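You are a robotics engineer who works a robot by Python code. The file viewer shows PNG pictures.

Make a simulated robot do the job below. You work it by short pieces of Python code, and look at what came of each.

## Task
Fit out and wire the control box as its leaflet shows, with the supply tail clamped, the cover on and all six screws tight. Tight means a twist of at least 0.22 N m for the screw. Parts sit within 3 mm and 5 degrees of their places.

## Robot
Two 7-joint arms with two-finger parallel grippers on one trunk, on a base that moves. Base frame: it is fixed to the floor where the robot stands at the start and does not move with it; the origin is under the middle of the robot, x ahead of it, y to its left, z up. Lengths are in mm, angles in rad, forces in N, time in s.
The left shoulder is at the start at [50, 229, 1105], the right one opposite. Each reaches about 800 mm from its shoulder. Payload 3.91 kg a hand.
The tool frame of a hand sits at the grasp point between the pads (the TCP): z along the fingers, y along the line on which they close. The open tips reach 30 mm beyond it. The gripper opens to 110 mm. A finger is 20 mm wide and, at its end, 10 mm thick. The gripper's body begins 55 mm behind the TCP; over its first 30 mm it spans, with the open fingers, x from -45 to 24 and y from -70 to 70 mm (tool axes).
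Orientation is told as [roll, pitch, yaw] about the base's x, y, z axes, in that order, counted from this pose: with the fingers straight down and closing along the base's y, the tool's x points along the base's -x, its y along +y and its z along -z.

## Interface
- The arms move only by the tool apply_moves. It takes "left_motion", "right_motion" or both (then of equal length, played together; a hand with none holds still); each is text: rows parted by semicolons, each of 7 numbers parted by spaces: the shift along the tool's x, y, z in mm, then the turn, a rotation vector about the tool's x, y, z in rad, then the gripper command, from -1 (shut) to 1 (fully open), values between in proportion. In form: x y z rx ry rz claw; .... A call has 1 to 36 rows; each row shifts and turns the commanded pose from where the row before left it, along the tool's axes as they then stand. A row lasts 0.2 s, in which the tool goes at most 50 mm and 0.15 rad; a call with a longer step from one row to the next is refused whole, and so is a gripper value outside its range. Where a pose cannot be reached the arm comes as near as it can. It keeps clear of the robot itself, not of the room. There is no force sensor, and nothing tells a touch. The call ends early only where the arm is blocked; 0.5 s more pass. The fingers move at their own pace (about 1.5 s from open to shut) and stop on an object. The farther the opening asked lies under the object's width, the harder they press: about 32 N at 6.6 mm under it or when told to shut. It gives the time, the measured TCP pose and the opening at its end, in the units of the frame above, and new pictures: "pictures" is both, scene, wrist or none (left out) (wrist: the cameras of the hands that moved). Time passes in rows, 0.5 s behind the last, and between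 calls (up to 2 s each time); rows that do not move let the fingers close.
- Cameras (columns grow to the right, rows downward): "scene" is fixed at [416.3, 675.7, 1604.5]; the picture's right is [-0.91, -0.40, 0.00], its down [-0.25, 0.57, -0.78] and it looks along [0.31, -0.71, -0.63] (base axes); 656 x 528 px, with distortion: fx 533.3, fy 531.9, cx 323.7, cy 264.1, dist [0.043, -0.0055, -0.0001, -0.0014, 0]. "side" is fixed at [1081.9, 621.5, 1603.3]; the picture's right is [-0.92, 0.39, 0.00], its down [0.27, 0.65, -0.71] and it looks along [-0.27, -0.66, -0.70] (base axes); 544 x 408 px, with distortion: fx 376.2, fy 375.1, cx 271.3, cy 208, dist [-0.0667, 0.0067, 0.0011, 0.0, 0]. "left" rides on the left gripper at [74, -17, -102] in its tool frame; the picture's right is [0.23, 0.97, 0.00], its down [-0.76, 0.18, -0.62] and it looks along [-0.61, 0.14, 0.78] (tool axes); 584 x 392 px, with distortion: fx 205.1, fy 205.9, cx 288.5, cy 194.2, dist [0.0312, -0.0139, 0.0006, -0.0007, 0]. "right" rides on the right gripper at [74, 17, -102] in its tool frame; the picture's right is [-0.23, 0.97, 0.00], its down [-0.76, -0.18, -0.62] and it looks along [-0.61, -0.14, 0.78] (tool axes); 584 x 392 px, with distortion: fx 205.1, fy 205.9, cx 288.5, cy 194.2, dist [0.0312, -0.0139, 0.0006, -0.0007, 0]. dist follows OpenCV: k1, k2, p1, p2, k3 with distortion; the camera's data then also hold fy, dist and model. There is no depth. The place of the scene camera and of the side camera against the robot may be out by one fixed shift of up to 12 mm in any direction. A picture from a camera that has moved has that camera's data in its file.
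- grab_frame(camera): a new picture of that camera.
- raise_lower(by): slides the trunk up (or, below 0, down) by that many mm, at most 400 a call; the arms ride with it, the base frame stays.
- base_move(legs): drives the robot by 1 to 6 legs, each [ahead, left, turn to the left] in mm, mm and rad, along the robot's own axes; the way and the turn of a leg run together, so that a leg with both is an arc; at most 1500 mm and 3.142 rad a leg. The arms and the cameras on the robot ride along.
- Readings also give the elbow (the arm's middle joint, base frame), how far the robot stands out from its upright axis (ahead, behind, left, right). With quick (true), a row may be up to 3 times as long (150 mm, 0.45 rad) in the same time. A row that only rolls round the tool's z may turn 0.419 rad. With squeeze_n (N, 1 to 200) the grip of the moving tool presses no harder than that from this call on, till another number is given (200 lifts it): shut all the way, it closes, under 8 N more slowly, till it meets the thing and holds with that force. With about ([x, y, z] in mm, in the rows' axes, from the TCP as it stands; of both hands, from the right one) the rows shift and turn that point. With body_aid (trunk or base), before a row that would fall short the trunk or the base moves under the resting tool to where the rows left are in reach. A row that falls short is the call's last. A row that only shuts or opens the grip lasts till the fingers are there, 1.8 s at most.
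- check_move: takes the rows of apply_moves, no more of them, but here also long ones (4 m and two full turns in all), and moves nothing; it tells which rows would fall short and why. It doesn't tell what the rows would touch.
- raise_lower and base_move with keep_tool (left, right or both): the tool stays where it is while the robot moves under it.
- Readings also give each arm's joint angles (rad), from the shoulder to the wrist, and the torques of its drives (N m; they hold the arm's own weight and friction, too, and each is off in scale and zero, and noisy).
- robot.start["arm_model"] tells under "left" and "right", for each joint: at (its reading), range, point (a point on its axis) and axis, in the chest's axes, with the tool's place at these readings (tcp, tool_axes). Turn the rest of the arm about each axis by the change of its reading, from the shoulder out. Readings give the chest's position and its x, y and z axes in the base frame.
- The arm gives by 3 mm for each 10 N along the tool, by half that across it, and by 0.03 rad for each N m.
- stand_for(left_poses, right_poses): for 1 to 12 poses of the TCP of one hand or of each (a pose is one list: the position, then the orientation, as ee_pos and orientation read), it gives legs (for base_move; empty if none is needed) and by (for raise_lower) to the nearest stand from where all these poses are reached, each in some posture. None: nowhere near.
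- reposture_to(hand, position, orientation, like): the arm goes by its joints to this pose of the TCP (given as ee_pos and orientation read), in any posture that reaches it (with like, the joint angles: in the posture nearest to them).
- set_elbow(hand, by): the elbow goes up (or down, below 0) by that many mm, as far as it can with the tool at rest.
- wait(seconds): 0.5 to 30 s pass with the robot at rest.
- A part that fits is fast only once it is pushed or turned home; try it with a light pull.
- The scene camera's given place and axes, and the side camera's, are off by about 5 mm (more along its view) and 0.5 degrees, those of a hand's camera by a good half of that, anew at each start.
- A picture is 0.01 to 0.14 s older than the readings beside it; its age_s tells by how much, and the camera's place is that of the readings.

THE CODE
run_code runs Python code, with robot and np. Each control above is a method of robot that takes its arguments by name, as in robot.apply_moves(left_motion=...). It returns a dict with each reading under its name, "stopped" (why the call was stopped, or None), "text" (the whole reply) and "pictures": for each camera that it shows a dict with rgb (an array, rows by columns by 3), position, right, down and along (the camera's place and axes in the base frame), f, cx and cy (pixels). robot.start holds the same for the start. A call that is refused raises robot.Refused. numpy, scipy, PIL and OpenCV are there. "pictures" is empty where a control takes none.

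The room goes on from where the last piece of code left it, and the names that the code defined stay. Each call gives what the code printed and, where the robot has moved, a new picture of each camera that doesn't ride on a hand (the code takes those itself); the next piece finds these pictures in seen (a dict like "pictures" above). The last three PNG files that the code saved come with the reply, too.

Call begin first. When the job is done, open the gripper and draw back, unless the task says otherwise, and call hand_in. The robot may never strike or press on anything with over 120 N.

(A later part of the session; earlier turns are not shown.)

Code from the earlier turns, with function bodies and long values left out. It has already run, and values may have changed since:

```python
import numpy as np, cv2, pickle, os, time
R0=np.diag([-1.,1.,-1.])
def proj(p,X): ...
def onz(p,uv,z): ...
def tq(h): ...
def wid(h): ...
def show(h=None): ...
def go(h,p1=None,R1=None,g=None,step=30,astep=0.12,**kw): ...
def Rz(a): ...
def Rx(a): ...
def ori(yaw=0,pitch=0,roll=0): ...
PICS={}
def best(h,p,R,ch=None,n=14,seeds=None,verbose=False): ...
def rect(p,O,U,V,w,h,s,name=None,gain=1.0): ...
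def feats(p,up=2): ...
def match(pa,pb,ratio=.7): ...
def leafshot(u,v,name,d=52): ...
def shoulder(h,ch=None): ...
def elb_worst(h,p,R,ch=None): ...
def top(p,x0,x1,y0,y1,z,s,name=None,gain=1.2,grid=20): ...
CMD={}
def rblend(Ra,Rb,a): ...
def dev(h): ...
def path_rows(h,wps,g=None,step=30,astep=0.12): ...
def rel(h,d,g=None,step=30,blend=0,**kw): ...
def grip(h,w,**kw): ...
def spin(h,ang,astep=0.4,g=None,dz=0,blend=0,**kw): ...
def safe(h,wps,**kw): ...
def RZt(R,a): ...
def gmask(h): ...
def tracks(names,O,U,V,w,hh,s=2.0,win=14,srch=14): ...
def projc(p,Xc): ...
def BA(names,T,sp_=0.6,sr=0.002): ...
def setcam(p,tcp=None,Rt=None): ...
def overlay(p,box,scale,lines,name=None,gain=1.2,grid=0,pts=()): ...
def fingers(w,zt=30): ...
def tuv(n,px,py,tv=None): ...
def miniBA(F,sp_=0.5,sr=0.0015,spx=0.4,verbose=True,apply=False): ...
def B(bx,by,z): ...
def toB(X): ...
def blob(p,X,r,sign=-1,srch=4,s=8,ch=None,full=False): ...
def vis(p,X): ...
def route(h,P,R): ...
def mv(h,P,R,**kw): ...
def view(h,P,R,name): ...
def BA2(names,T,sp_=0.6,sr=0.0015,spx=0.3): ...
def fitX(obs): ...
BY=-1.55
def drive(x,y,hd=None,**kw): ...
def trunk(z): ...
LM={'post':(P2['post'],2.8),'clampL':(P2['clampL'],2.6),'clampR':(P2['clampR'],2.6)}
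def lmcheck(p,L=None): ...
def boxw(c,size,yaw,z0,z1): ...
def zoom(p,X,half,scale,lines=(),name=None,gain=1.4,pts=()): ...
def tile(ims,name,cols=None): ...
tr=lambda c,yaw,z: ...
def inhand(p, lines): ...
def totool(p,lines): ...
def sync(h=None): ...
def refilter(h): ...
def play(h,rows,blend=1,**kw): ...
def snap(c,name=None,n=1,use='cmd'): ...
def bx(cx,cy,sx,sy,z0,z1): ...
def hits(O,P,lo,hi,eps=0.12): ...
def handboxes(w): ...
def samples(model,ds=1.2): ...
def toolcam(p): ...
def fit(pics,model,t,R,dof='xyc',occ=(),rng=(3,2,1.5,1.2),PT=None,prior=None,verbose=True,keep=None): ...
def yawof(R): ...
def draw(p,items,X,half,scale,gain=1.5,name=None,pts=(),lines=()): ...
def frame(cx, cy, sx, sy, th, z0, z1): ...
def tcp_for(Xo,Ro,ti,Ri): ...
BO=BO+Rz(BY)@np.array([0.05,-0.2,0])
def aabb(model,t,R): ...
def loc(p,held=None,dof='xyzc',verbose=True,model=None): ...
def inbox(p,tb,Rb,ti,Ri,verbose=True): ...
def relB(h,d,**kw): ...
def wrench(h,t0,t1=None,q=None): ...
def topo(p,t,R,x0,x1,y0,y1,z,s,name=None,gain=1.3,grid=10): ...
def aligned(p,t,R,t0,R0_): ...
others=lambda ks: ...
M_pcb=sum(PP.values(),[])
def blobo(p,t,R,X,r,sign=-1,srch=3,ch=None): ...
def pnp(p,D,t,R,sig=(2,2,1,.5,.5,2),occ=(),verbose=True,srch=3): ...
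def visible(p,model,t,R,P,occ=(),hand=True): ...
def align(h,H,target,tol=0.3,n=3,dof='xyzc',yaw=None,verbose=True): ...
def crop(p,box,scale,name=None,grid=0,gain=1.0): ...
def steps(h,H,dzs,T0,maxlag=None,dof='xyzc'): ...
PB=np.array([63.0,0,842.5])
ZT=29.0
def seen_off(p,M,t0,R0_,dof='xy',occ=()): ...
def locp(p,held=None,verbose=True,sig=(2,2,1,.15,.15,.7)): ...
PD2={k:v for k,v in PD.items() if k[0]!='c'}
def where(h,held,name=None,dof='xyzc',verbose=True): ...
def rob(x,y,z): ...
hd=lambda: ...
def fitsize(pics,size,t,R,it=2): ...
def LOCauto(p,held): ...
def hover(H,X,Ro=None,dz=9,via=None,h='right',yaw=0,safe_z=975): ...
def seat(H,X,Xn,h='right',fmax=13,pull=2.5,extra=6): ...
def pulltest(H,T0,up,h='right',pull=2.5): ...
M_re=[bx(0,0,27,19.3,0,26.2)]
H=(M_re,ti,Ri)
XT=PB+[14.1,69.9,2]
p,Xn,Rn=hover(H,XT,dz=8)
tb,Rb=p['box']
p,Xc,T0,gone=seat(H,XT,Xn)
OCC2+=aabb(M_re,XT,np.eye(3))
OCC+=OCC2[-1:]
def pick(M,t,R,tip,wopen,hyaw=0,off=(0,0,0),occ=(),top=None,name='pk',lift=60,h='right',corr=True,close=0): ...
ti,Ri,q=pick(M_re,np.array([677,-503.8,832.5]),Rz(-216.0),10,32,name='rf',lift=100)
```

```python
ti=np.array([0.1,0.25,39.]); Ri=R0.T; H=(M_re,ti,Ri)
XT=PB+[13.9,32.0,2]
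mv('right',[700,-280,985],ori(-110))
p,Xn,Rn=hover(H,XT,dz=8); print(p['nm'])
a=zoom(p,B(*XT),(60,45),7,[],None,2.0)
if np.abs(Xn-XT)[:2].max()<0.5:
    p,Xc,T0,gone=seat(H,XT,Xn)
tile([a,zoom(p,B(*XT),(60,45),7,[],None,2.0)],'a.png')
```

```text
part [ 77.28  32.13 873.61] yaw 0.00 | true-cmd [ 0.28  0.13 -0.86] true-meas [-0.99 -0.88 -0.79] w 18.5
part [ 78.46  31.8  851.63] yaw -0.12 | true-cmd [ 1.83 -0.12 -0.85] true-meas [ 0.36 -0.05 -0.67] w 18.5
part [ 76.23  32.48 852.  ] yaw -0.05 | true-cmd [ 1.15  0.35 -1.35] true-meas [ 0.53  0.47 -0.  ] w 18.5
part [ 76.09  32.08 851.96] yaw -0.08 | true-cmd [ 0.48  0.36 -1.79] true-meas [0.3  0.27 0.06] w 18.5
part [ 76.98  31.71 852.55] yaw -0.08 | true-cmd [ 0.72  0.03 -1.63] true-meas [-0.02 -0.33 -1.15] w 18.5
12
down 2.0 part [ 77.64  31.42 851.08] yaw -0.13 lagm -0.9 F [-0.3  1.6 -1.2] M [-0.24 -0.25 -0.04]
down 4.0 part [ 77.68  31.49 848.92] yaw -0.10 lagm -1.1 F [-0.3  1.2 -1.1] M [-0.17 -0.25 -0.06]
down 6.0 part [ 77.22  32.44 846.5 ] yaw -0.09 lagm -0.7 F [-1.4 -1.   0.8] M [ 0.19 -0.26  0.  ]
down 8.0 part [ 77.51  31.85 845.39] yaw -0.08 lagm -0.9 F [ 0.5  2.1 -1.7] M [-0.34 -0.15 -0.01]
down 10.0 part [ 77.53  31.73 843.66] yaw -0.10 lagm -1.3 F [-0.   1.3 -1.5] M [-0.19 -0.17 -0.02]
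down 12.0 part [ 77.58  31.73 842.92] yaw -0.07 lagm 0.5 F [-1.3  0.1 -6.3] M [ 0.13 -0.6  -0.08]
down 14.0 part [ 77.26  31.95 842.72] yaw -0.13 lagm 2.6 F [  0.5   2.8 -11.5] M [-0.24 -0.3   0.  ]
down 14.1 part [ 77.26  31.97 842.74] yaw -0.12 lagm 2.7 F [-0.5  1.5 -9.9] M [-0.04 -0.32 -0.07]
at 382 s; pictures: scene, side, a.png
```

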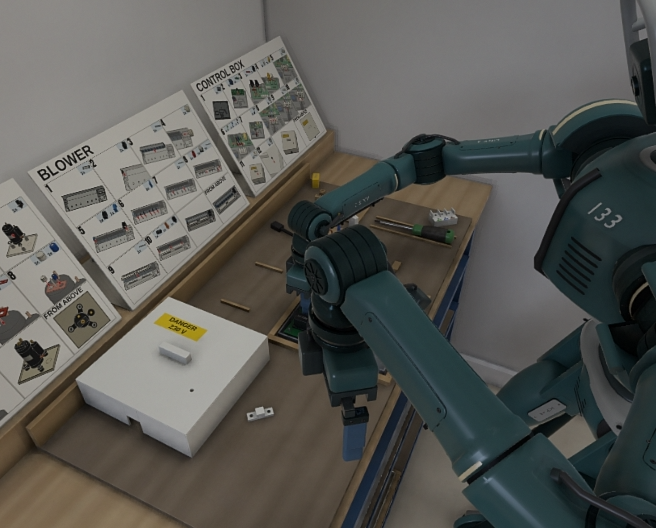

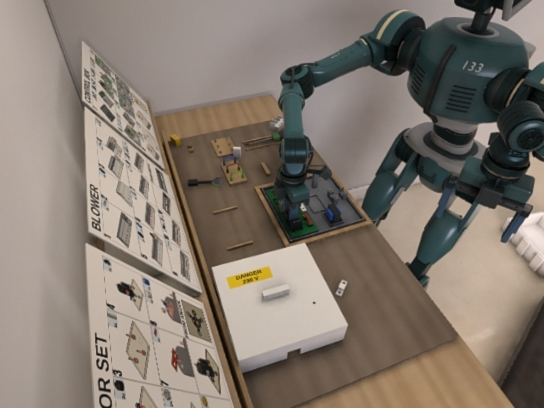

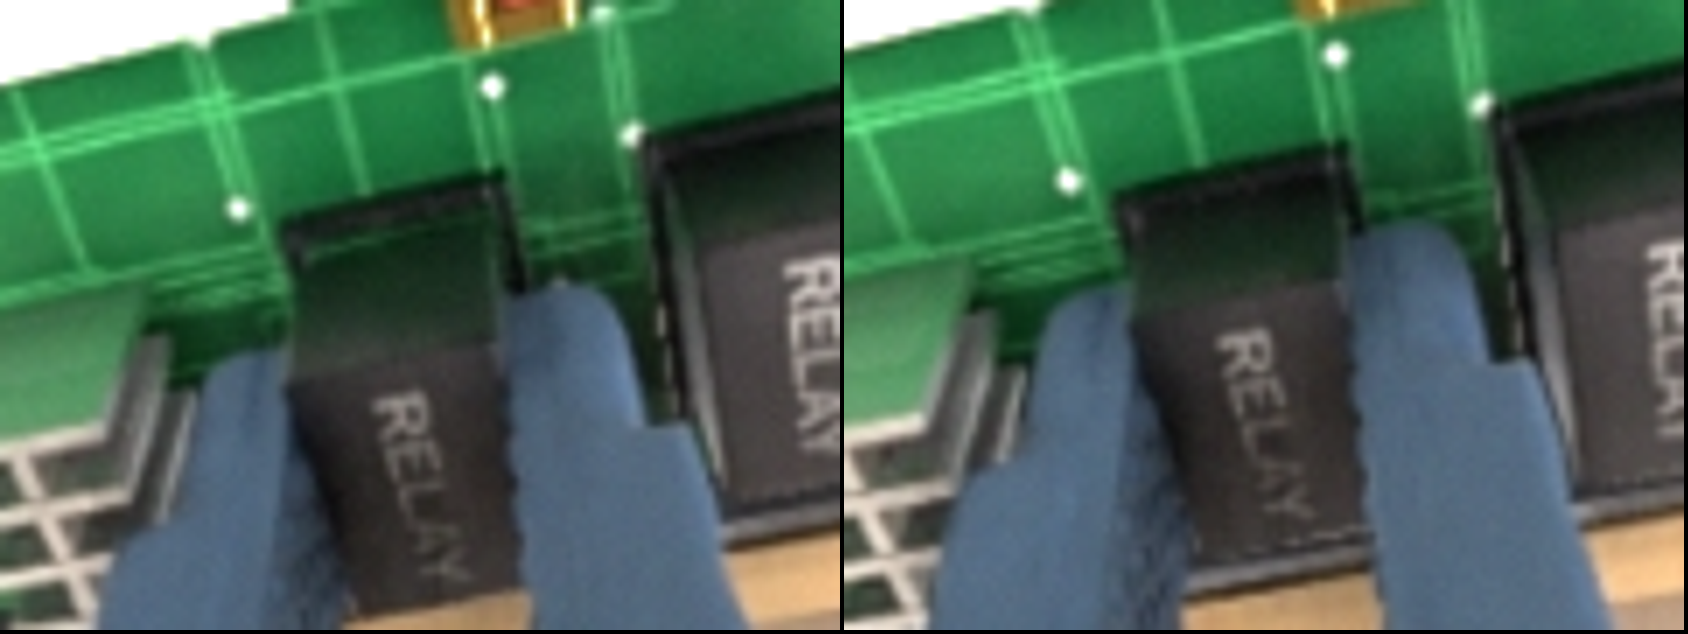

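```python
rel('right',[0,0,-1.5]); print(wrench('right',T0)[0].round(1))
pulltest(H,T0,5.0)
grip('right',23); rel('right',[0,0,30],step=6); rel('right',[0,0,70],blend=1)
OCC2+=aabb(M_re,XT,np.eye(3)); OCC+=OCC2[-1:]
grip('right',80)
view('right',[810,-350,940],ori(-20),'w1'); view('right',[790,-340,940],ori(-110),'w2'); view('right',[765,-370,940],ori(-200),'w3')
tile([top(PICS[n],760,830,-395,-325,862,8,None,1.2,10) for n in['w1','w2','w3']],'a.png')
```

```text
[  0.3   3.5 -13.7]
neutral F [-1.3  0.2 -2.2] [ 77.16  32.08 843.1 ] pull F [-0.1  2.6  1.5] part [ 77.09  32.18 843.35] lagm -2.3
right [808.4, -350.5, 938.3] [0.003, 0.0, -0.352] w 79.5 q [1.26, 1.08, -1.29, 1.41, -1.71, 1.55, -2.22] elb [542.5, -494.0, 1137.0]
right [791.6, -339.7, 939.1] [0.001, 0.003, -1.927] w 79.5 q [1.2, 1.1, -1.22, 1.52, -1.74, 1.57, -0.58] elb [534.9, -502.3, 1131.9]
right [764.8, -370.3, 937.3] [-0.001, 0.001, 2.785] w 79.5 q [1.15, 1.23, -1.2, 1.62, -1.71, 1.55, 0.97] elb [509.1, -527.5, 1136.3]
at 399 s; pictures: scene, side, a.png
```

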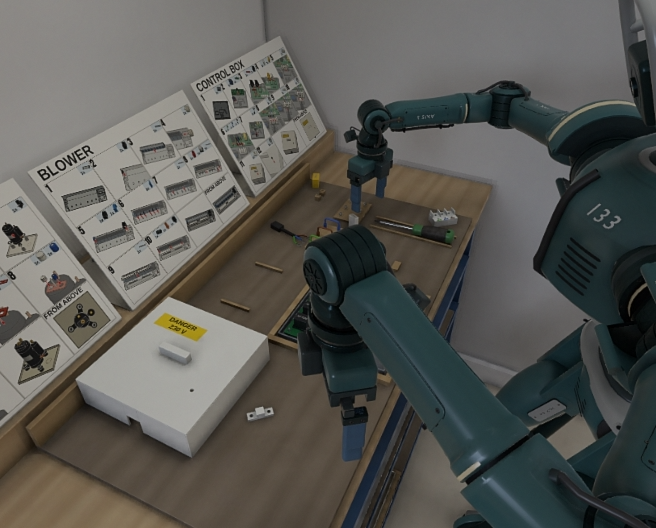

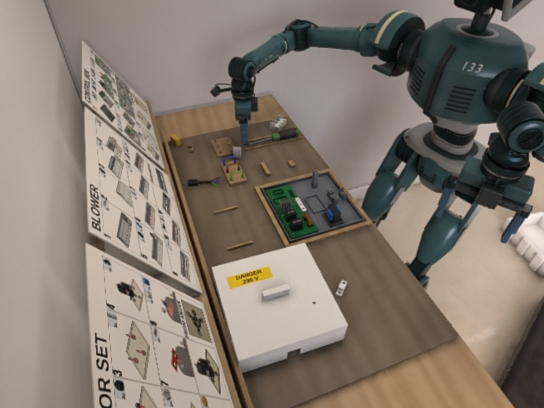

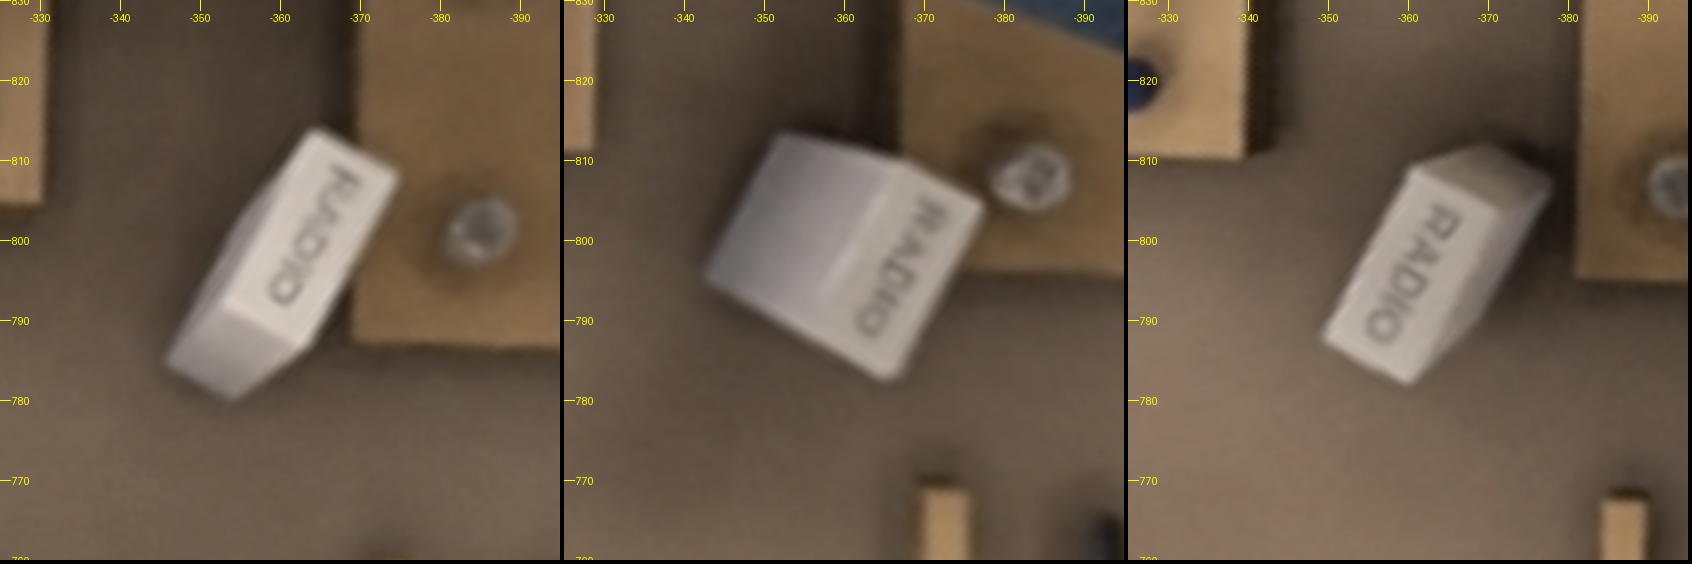

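```python
s,tW,RW=fitsize([PICS[n] for n in['w1','w2','w3']],(24,11.5,35.5),[797.5,-362,832.5],Rz(-207.5),it=3)
M_wh=[bx(0,0,24,11.8,0,round(s[2],1))]
ti,Ri,q=pick(M_wh,tW,RW,18,24,name='wh',lift=90)
tile([draw(PICS[n],[(M_wh,tW,RW)],tW+[0,0,18],35,6,1.2) for n in['w1','w2','w3']],'b.png')
tile([topo(toolcam(PICS['wh%d'%i]),np.array([0,0,47.]),R0.T,-30,18,-14,14,M_wh[0][1][2],13,gain=1.2,grid=4) for i in(1,2,3)],'a.png',3)
```

```text
size [23.74 13.25 37.21] t [ 797.67 -362.15  832.5 ] yaw 150.86
fit t [ 797.69 -362.73  832.5 ] n 112 / 181 res 0.22
  yaw 152.23
fit t [ 796.27 -362.17  832.5 ] n 108 / 181 res 0.26
  left over [-1.58  0.57 -0.24]
  width 10.9
  width 10.8
fit t [ 0.27  0.34 47.  ] n 38 / 95 res 0.28
  in hand [ 0.27  0.34 47.  ] shift [0.27 0.34 0.  ]
at 408 s; pictures: scene, side, b.png, a.png
```

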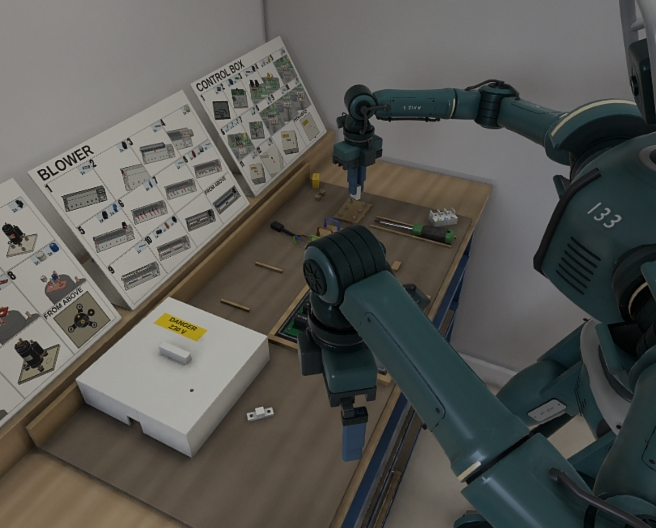

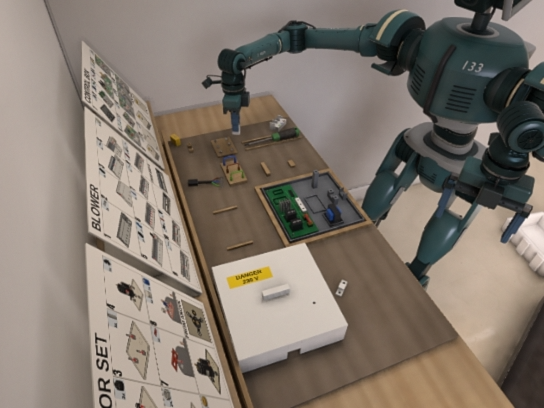

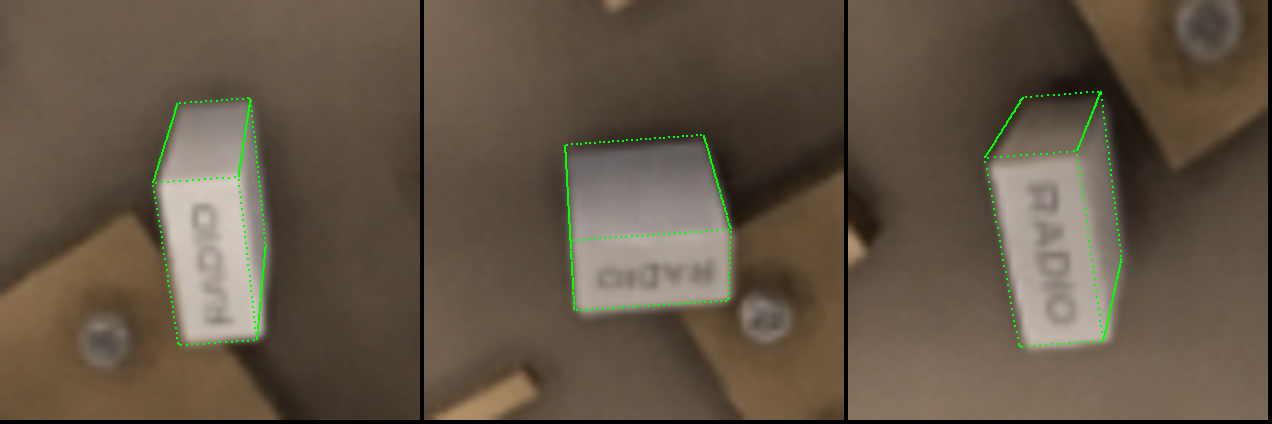

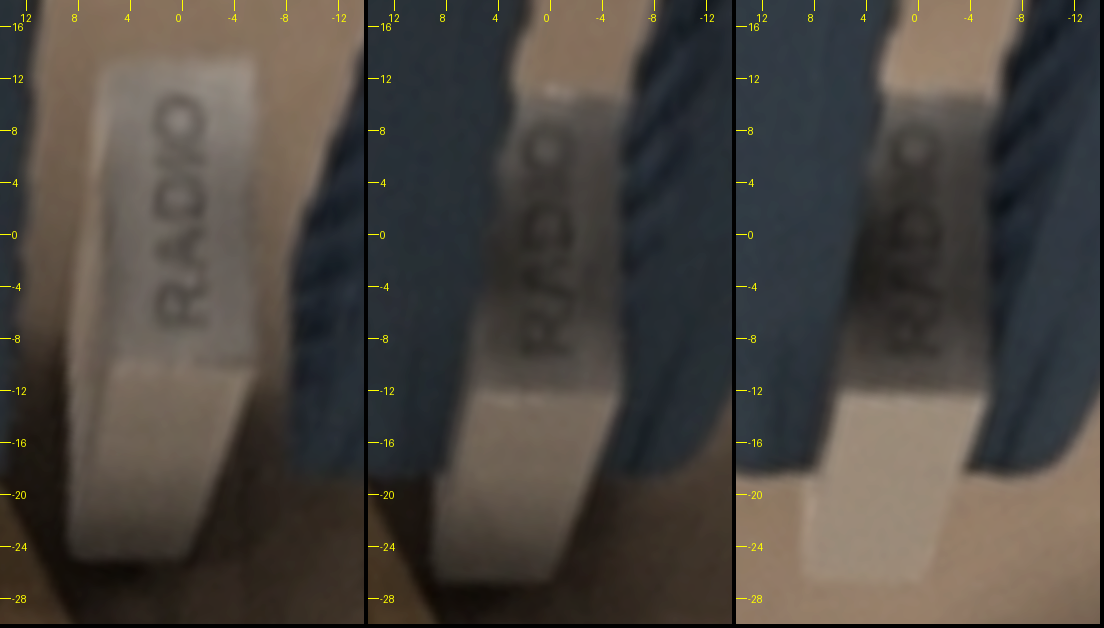

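```python
M_wh=[bx(0,0,23.4,11.5,0,36.2)]; ti=np.array([0.15,0.25,47.]); Ri=R0.T; H=(M_wh,ti,Ri)
XT=PB+[8.1,-77.7,2]
mv('right',[770,-250,990],ori(-110))
p,Xn,Rn=hover(H,XT,dz=8); print(p['nm']); tb,Rb=p['box']
a=draw(p,[(M_pcb,tb+Rb@PB,Rb)],B(*XT),(60,45),7,1.6)
if np.abs(Xn-XT)[:2].max()<0.5:
    p,Xc,T0,gone=seat(H,XT,Xn,extra=7)
tile([a,zoom(p,B(*XT),(60,45),7,[],None,1.6)],'a.png')
```

```text
part [ 72.63 -77.38 873.73] yaw -0.23 | true-cmd [ 1.5   0.27 -0.77] true-meas [ 0.46 -0.56 -0.87] w 10.8
part [ 71.66 -77.25 851.78] yaw -0.24 | true-cmd [ 2.08  0.69 -0.72] true-meas [0.4  0.89 0.38] w 10.8
part [ 70.88 -77.57 851.72] yaw -0.19 | true-cmd [ 1.87  0.82 -1.5 ] true-meas [-0.79 -0.02 -1.38] w 10.8
12
down 2.0 part [ 70.93 -77.79 850.99] yaw -0.13 lagm -0.1 F [ 1.6  2.5 -2.5] M [-0.41  0.1   0.06]
down 4.0 part [ 71.03 -77.81 849.26] yaw 0.27 lagm 0.2 F [ 1.   2.1 -2.4] M [-0.34  0.01  0.07]
down 6.0 part [ 70.6  -78.1  846.81] yaw 0.26 lagm -0.8 F [ 0.9  2.2 -3. ] M [-0.39  0.13  0.06]
down 8.0 part [ 71.11 -78.01 846.07] yaw 0.47 lagm 0.8 F [-3.8  0.7 -7. ] M [ 0.06 -0.27 -0.04]
down 10.0 part [ 71.78 -77.65 842.9 ] yaw 0.41 lagm 0.5 F [-1.3  3.4 -5.4] M [-0.26  0.3   0.05]
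down 12.0 part [ 71.93 -77.8  842.63] yaw 0.41 lagm 2.5 F [ -1.4   3.5 -10.8] M [-0.24  0.21  0.07]
down 14.0 part [ 71.91 -77.8  842.64] yaw 0.38 lagm 4.5 F [ -1.    4.6 -16. ] M [-0.39  0.05  0.09]
at 422 s; pictures: scene, side, a.png
```

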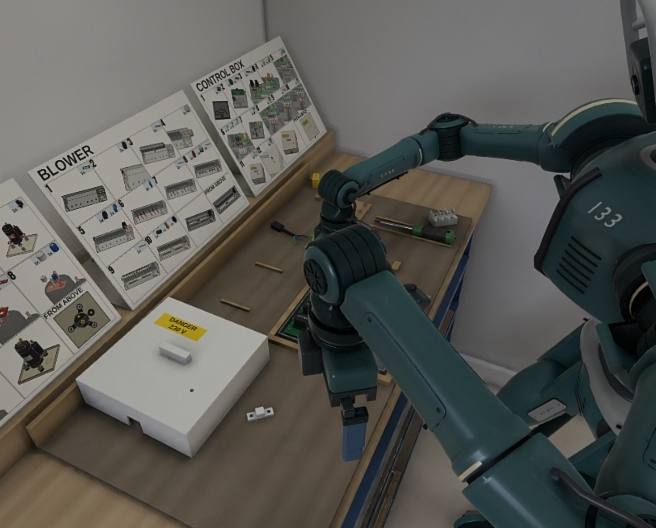

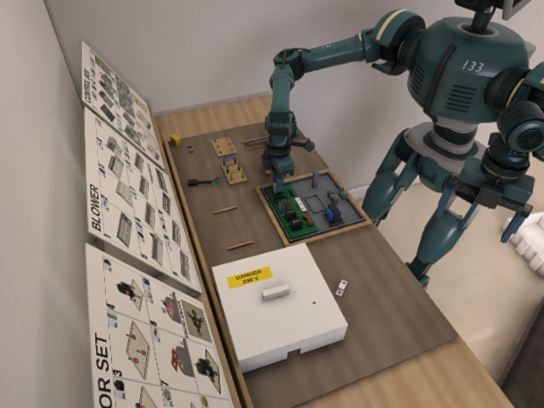

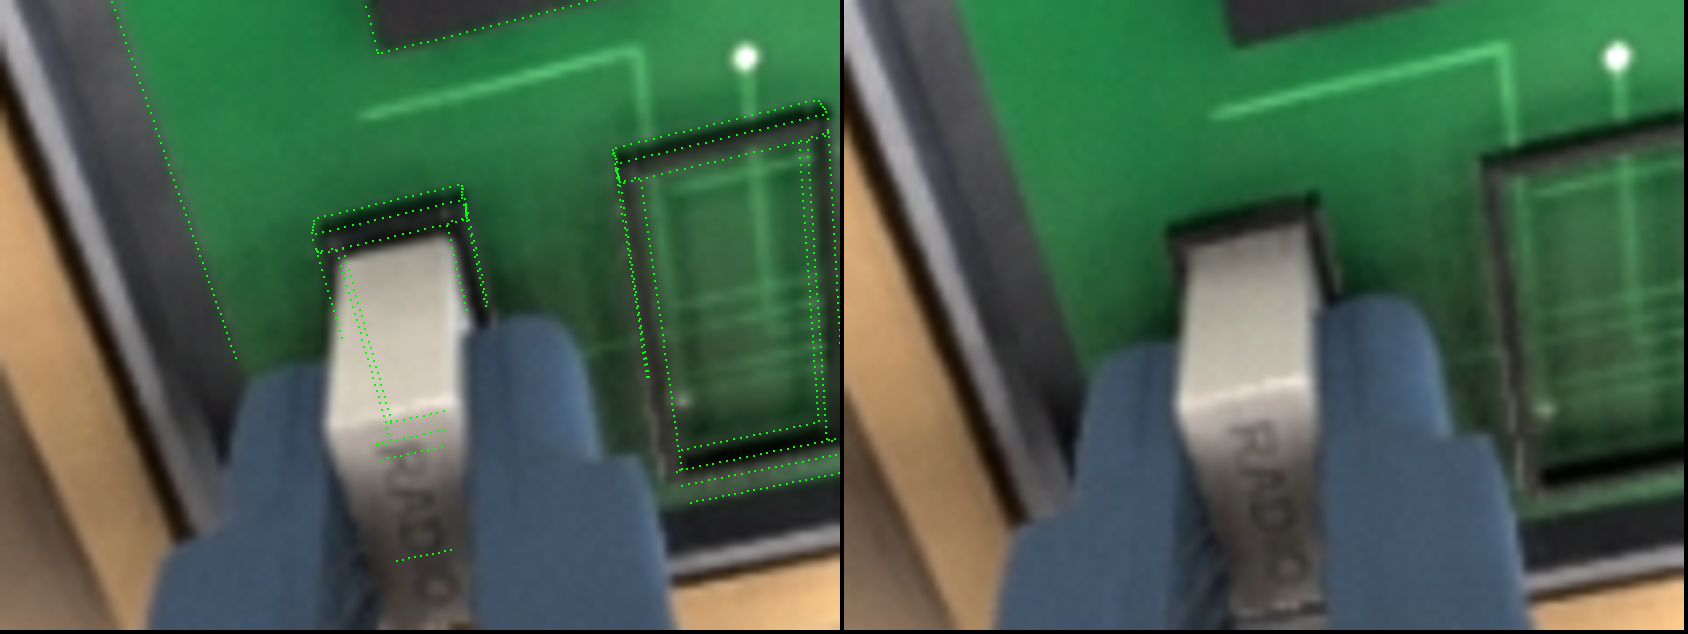

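```python
pulltest(H,T0,5.0,pull=3)
grip('right',20); rel('right',[0,0,30],step=8); rel('right',[0,0,70],blend=1)
OCC2+=aabb(M_wh,XT,np.eye(3)); OCC+=OCC2[-1:]
grip('right',70)
def standA():
    mv('right',rob(480,-180,1040),CMD['right'][1]); drive(226,-215,50); show()
def standC():
    mv('right',rob(480,-180,1040),CMD['right'][1]); drive(226,-70,14); show()
standA()
view('right',[955,-505,935],ori(0),'y1'); view('right',[950,-500,935],ori(-70),'y2'); view('right',[940,-460,935],ori(-110),'y3')
tile([top(PICS[n],930,1010,-555,-475,862,7,None,1.4,10) for n in['y1','y2','y3']],'a.png')
```

```text
neutral F [-4.2  0.7 -1.9] [ 71.9  -77.83 842.72] pull F [0.7 3.5 3.5] part [ 71.84 -77.83 843.1 ] lagm -3.4
left [270.1, 298.4, 1109.0] [0.003, 0.002, 1.222] w 110.0 q [1.75, 1.09, -1.42, 1.87, -1.4, 1.85, -1.98] elb [-17.2, 262.8, 1214.6]
right [677.0, 35.4, 1038.6] [0.001, -0.002, 0.593] w 70.4 q [1.46, 0.69, -1.27, 1.68, -1.63, 1.8, -1.89] elb [733.1, -254.2, 1162.3]
t 432.3 base [229.1, -214.7, 0.871] chest [226.0, -216.2, 1183.2] out [529.0, 295.0, 560.0, 480.0]
!! dev right [-3.9  0.7  0.1] [ 0.22 -0.18  0.06]
right [951.1, -504.3, 935.1] [0.004, -0.003, 0.001] w 70.4 q [1.1, 1.7, -1.42, 1.03, -1.35, 1.33, -2.96] elb [655.9, -536.7, 1193.1]
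right [950.7, -500.6, 935.0] [0.0, -0.005, -1.229] w 70.4 q [1.02, 1.7, -1.36, 1.05, -1.35, 1.32, -1.72] elb [660.9, -537.3, 1196.5]
right [940.6, -462.1, 935.7] [0.002, -0.005, -1.921] w 70.4 q [0.98, 1.7, -1.3, 1.18, -1.39, 1.32, -0.88] elb [656.7, -538.0, 1199.8]
at 442 s; pictures: scene, side, a.png
```

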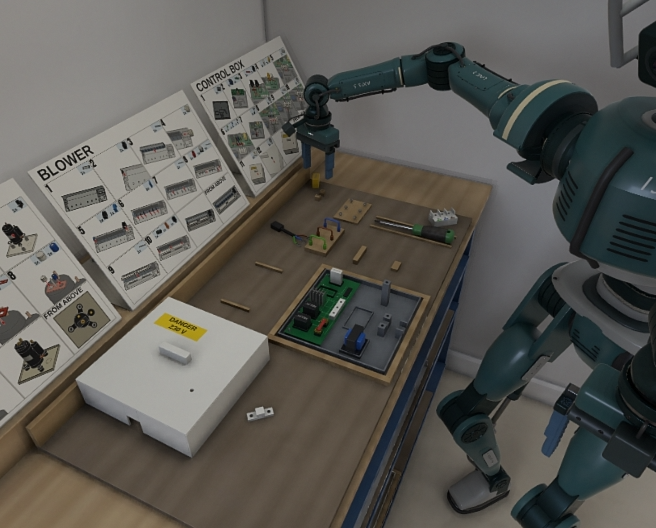

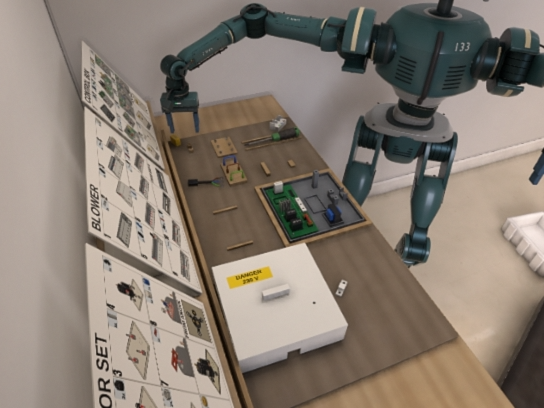

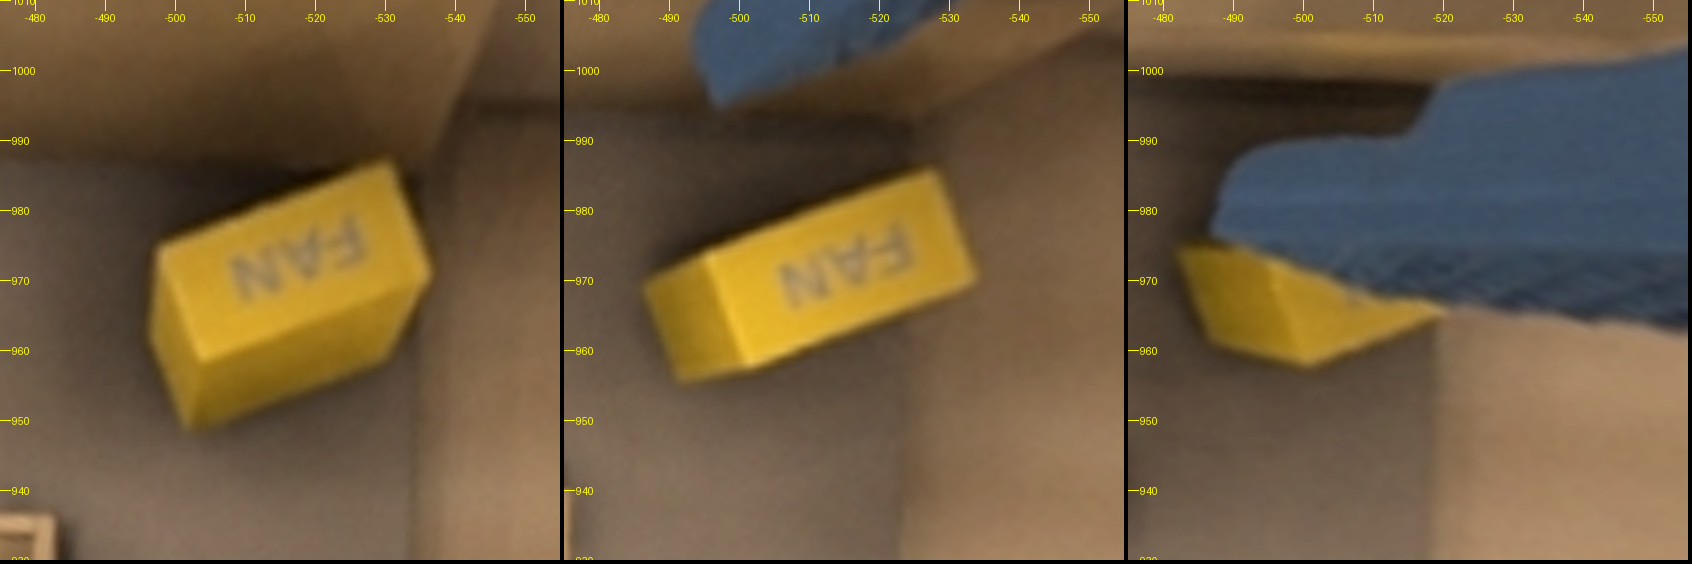

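```python
s,tY,RY=fitsize([PICS[n] for n in['y1','y2','y3']],(35,17,28.5),[972,-515.5,832.5],Rz(-69.5),it=2)
M_ye=[bx(0,0,35.3,16.8,0,28.5)]
ti,Ri,q=pick(M_ye,tY,Rz(-69.5),16,23,off=(-6,0,0),name='ye',lift=90)
tile([topo(toolcam(PICS['ye%d'%i]),np.array([-6,0,45.]),R0.T,-34,24,-16,16,28.5,12,gain=1.4,grid=4) for i in(1,2,3)],'a.png',3)
```

```text
size [37.35 17.97 28.84] t [ 972.37 -515.74  832.5 ] yaw -69.33
fit t [ 973.2  -514.16  832.5 ] n 80 / 147 res 0.34
  yaw -69.21
fit t [ 972.99 -514.26  832.5 ] n 86 / 172 res 0.39
  left over [-0.01 -0.44 -0.18]
  width 16.8
  width 16.8
fit t [-7.53  0.49 45.  ] n 73 / 105 res 0.26
  in hand [-7.53  0.49 45.  ] shift [-1.53  0.49  0.  ]
at 451 s; pictures: scene, side, a.png
```

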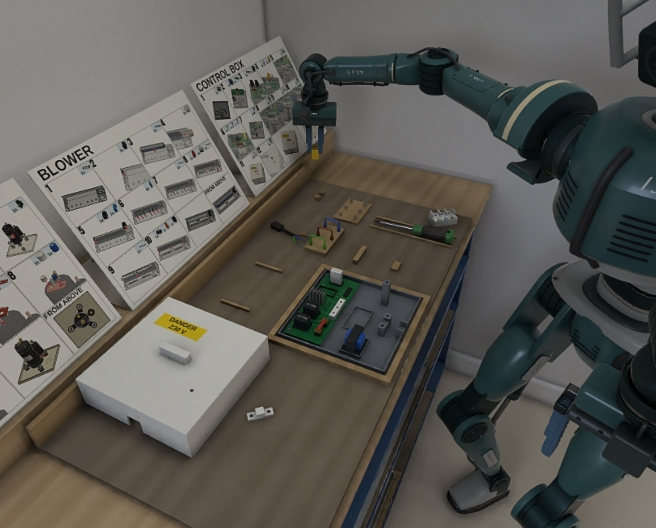

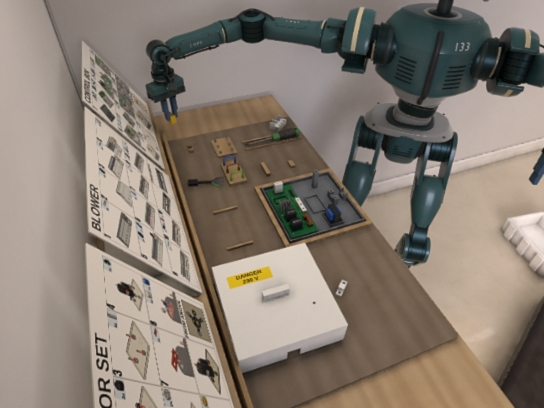

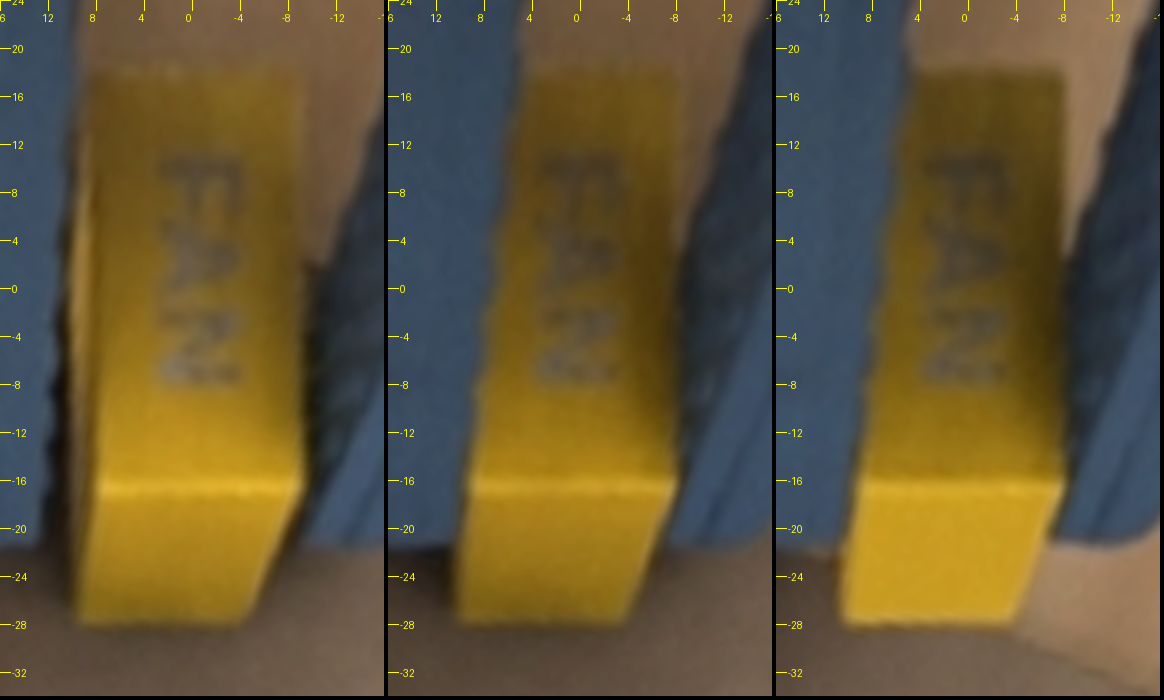

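```python
M_ye=[bx(0,0,35.4,17.4,0,28.5)]; ti=np.array([-7.0,0.3,45.]); Ri=R0.T@Rz(180); H=(M_ye,ti,Ri)
XT=PB+[14.1,-41.8,2]
mv('right',[880,-330,985],ori(-120))
p,Xn,Rn=hover(H,XT,dz=8); print(p['nm']); tb,Rb=p['box']
a=draw(p,[(M_pcb,tb+Rb@PB,Rb)],B(*XT),(60,50),7,1.6)
if np.abs(Xn-XT)[:2].max()<0.5:
    p,Xc,T0,gone=seat(H,XT,Xn,extra=7)
tile([a,zoom(p,B(*XT),(60,50),7,[],None,1.6)],'a.png')
```

```text
part [ 77.35 -40.35 874.45] yaw 0.15 | true-cmd [ 0.28  1.43 -0.11] true-meas [ 0.88  1.57 -0.35] w 16.8
part [ 77.23 -42.67 852.07] yaw -0.06 | true-cmd [ 0.39  0.53 -0.48] true-meas [1.51 0.83 0.08] w 16.8
part [ 76.83 -42.2  852.32] yaw -0.06 | true-cmd [ 0.11  0.16 -0.66] true-meas [1.22 0.13 0.32] w 16.8
part [ 76.73 -41.78 852.58] yaw -0.17 | true-cmd [-0.2   0.23 -0.55] true-meas [1.03 0.42 0.38] w 16.7
part [ 77.54 -41.5  852.58] yaw 0.30 | true-cmd [ 0.34  0.61 -0.48] true-meas [-0.33  0.17 -1.02] w 16.7
5
down 2.0 part [ 77.33 -41.27 851.96] yaw 0.39 lagm 1.8 F [-0.1 -0.6 -2.1] M [ 0.22 -0.19  0.  ]
down 4.0 part [ 76.59 -41.2  849.66] yaw 0.40 lagm -0.1 F [-1.7 -3.8 -1. ] M [ 0.77 -0.35 -0.1 ]
down 6.0 part [ 77.07 -41.42 848.88] yaw 0.36 lagm 2.7 F [-0.7 -0.1 -4. ] M [ 0.14 -0.08  0.03]
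down 8.0 part [ 77.36 -41.85 846.08] yaw 0.32 lagm 1.6 F [-1.8  2.1 -1.6] M [ 0.04  0.1  -0.02]
down 10.0 part [ 77.6  -42.06 845.46] yaw 0.32 lagm 3.4 F [-1.6 -2.  -6.3] M [ 0.77 -0.01  0.07]
down 12.0 part [ 77.61 -42.   845.52] yaw 0.34 lagm 5.4 F [ -1.5   1.  -12.1] M [ 0.34 -0.33  0.03]
at 462 s; pictures: scene, side, a.png
```

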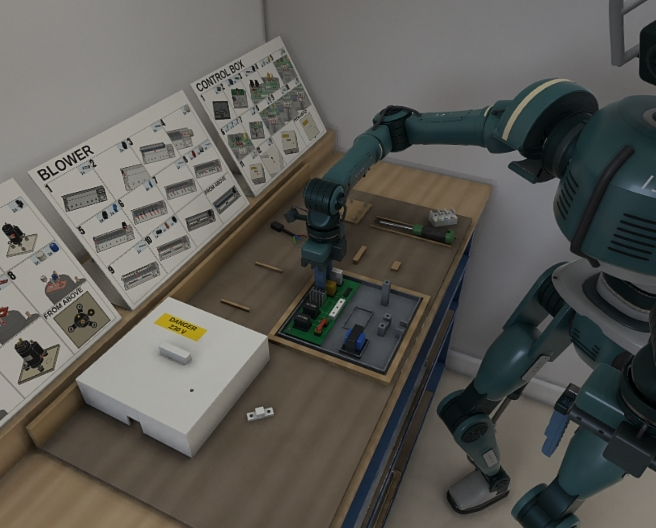

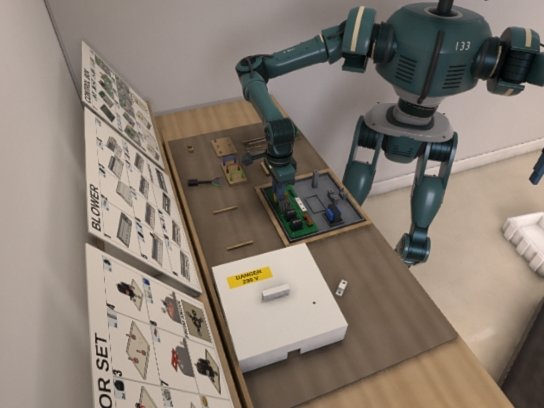

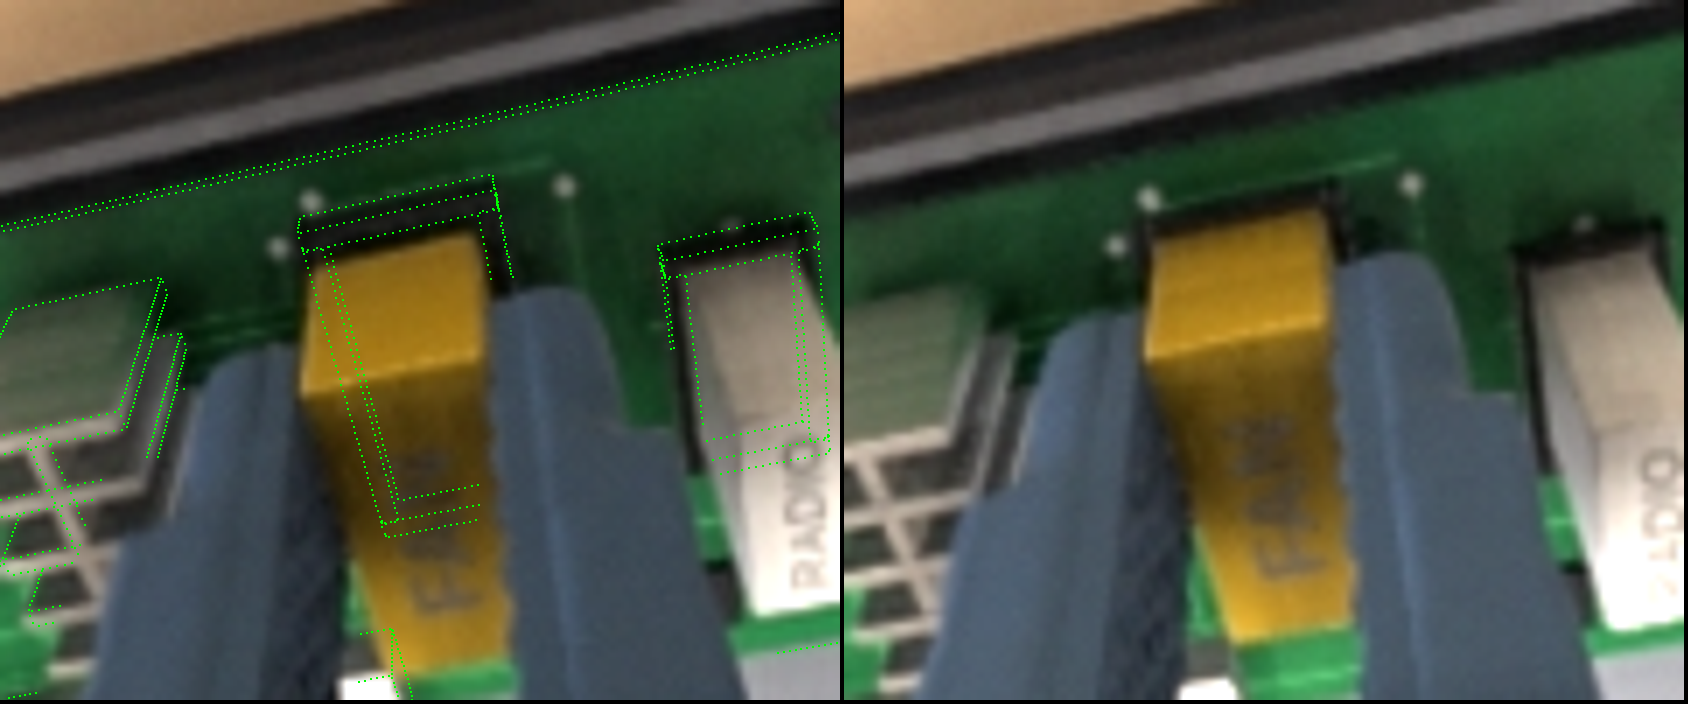

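```python
for i in range(2):
    rel('right',[0,0,-1.5]); p,Xc,R=where('right',H); print(wrench('right',T0)[0].round(1))
pulltest(H,T0,7.0,pull=3)
grip('right',22); rel('right',[0,0,30],step=8); rel('right',[0,0,50],blend=1)
OCC2+=aabb(M_ye,XT,np.eye(3)); OCC+=OCC2[-1:]
grip('right',110)
view('right',B(20,0,945),ori(BY-180),'u1'); view('right',B(60,0,945),ori(BY),'u2'); view('right',B(60,-40,945),ori(BY-90),'u3')
VU=[]
for n in['u1','u2','u3']:
    tb,Rb=locp(PICS[n]); VU.append(aligned(PICS[n],tb,Rb,BO,Rz(BY)))
items=[(M_re,B(*(PB+[14.1,69.9,2])),Rz(BY)),(M_re,B(*(PB+[14,32,2])),Rz(BY)),(M_ye,B(*(PB+[14.1,-41.8,2])),Rz(BY)),(M_wh,B(*(PB+[8.1,-77.7,2])),Rz(BY))]
for m,t,R in items:
    t2,_=fit(VU,m,t,R,'xyz',keep=lambda P:P[:,2]>m[0][1][2]-.01,verbose=False); print((t2-t).round(2))
tile([draw(q,items,B(70,0,860),(150,50),5,1.4) for q in VU[:2]],'a.png',1)
```

```text
part [ 77.62 -41.98 845.53] yaw 0.34 | true-cmd [0.38 0.21 5.97] true-meas [-0.69  0.57 -0.96] w 16.7
[ -1.4   1.4 -14.5]
part [ 77.67 -41.94 845.58] yaw 0.32 | true-cmd [0.25 0.21 7.55] true-meas [-0.72  0.57 -0.78] w 16.7
[ -2.9  -0.4 -19.5]
neutral F [-3.1 -3.5 -0.3] [ 77.59 -41.94 845.49] pull F [-0.2  2.1  5.1] part [ 78.3  -41.15 847.61] lagm -1.5
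right [698.8, -55.9, 944.9] [0.001, 0.007, 3.118] w 109.7 q [1.04, 0.96, -1.07, 1.92, -1.84, 1.72, 1.76] elb [730.4, -349.0, 1092.9]
right [740.2, -54.6, 945.2] [0.004, 0.0, -0.026] w 109.7 q [1.19, 1.0, -1.23, 1.8, -1.76, 1.63, -1.49] elb [736.4, -357.3, 1119.7]
right [737.6, -95.0, 944.9] [-0.002, 0.0, -1.597] w 109.7 q [1.1, 1.12, -1.15, 1.91, -1.76, 1.62, 0.06] elb [730.2, -395.0, 1124.8]
pnp 12 marks, shift [-1.08 -0.25  0.75  0.04  0.01 -0.26] max res 0.34 []
pnp 10 marks, shift [ 0.24 -0.14 -0.01 -0.    0.02 -0.21] max res 0.18 []
pnp 10 marks, shift [ 0.67 -0.44  0.16 -0.02  0.01 -0.36] max res 0.21 []
[ 0.37  0.43 -2.17]
[ 0.79 -0.18  2.44]
[0.19 0.43 1.14]
[-0.18  0.31 -0.17]
at 479 s; pictures: scene, side, a.png
```

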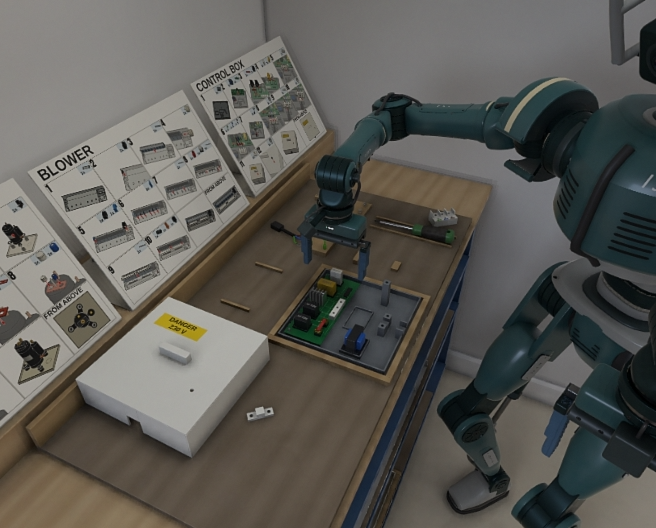

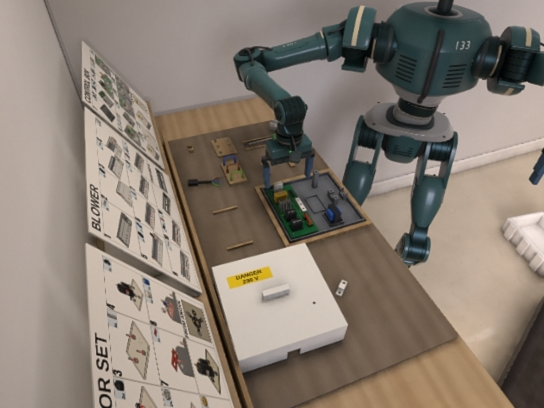

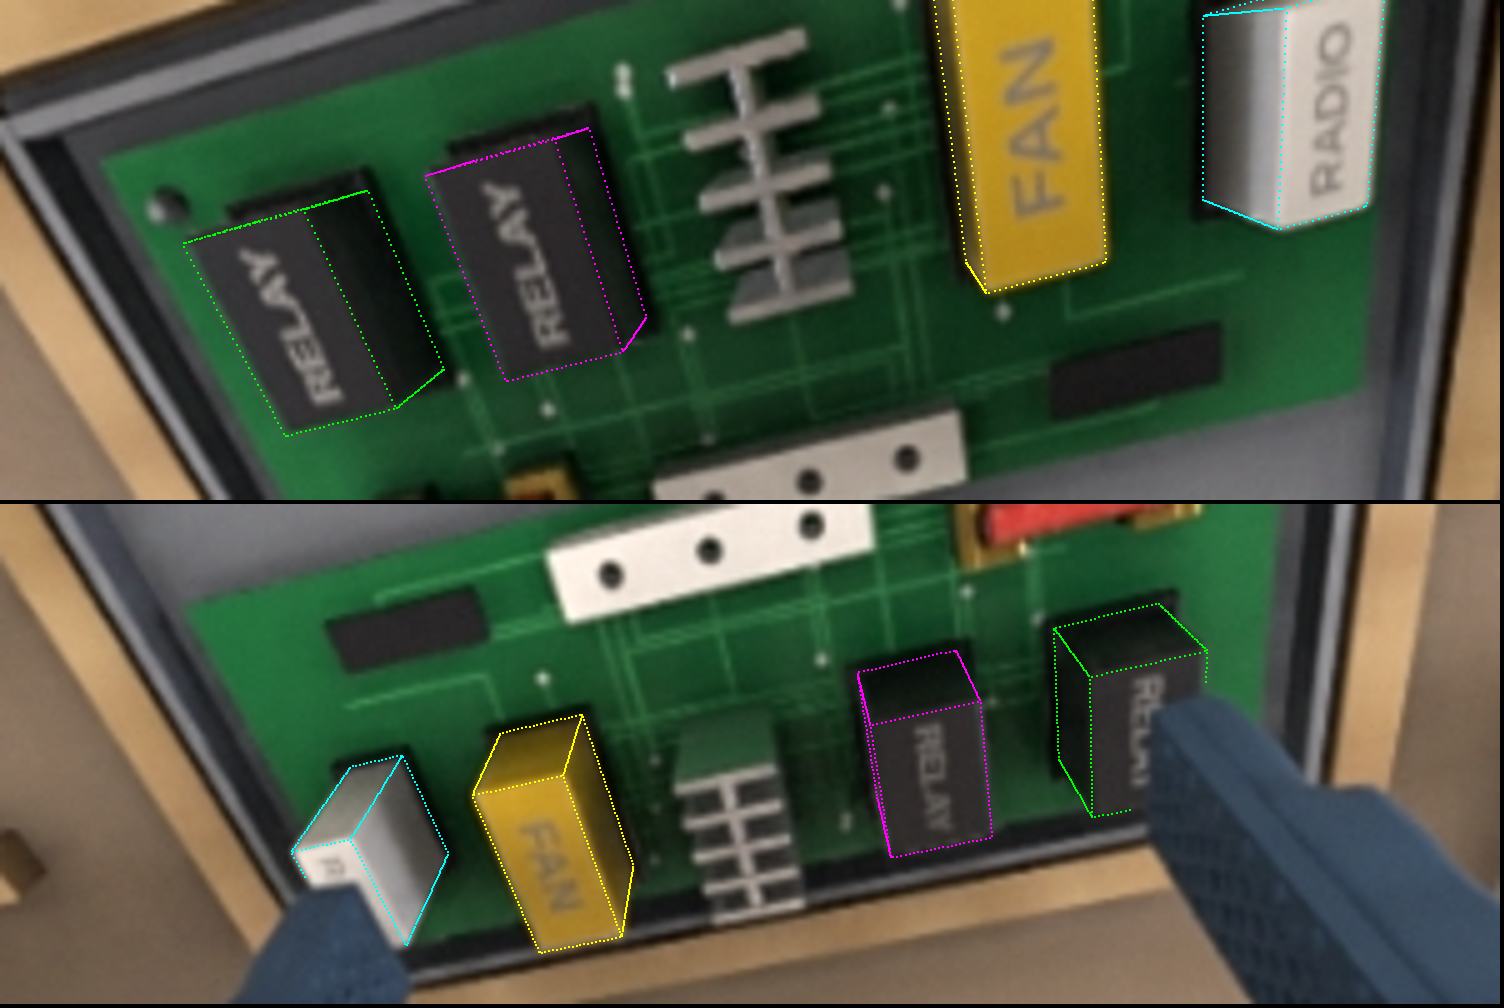

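```python
def flow(p0,p1,pts):
    g0=cv2.cvtColor(p0['rgb'],cv2.COLOR_RGB2GRAY);g1=cv2.cvtColor(p1['rgb'],cv2.COLOR_RGB2GRAY)
    a=np.float32(pts).reshape(-1,1,2); b,st,_=cv2.calcOpticalFlowPyrLK(g0,g1,a,None,winSize=(13,13),maxLevel=1)
    return (b-a).reshape(-1,2)[st.ravel()==1]
def boxpts(p):
    tb,Rb=BO,Rz(BY); X=[B(*(PB+v[0])) for v in PD2.values()]+[v[0] for v in LM.values()]
    X=np.array(X); ok=visible(p,[],np.zeros(3),np.eye(3),X+[0,0,.5],[]); ok&=visible(p,[],BO,Rz(BY),np.array([toB(x) for x in X])+[0,0,.5],OCC2)
    return proj(p,X[ok])
def pull2(h='right',pull=3.5,T0=None):
    T0=tq(h) if T0 is None else T0; p0=snap(h); pts=boxpts(p0)
    rel(h,[0,0,pull],step=2); p1=snap(h); F,_=wrench(h,T0); f=flow(p0,p1,pts)
    q=dict(p0); q['tcp']=p0['tcp']+[0,0,pull]; setcam(q); X=onz(p0,pts,847); e=proj(q,X)-pts
    print('pull: picture moved %.2f px; if loose it would be %.2f px; F'%(np.median(np.linalg.norm(f,axis=1)),np.median(np.linalg.norm(e,axis=1))),F.round(1),'n',len(f))
    rel(h,[0,0,-pull],step=2)
def regrip_test(X,tip,w):
    grip('right',w+6); P=B(*X)+[0,0,tip+ZT]
    mv('right',P+[0,0,45],ori(BY)); go('right',P+[0,0,22],step=8); p=snap('right'); tb,Rb=locp(p,verbose=False); d=tb+Rb@np.array(X)+[0,0,tip+ZT]-p['tcp']; rel('right',d,step=5)
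    grip('right',0); print('w',wid('right')); pull2(); grip('right',w+4.5); rel('right',[0,0,45],step=8,blend=1)
regrip_test(PB+[14.1,-41.8,2],17,17.4)
regrip_test(PB+[14,32,2],15,19.3)
```

```text
w 16.8
pull: picture moved 1.48 px; if loose it would be 2.03 px; F [ 0.6 -0.5  0.9] n 11
w 18.8
pull: picture moved 1.42 px; if loose it would be 1.98 px; F [ 0.9 -0.1  1.2] n 12
at 498 s; pictures: scene, side
```

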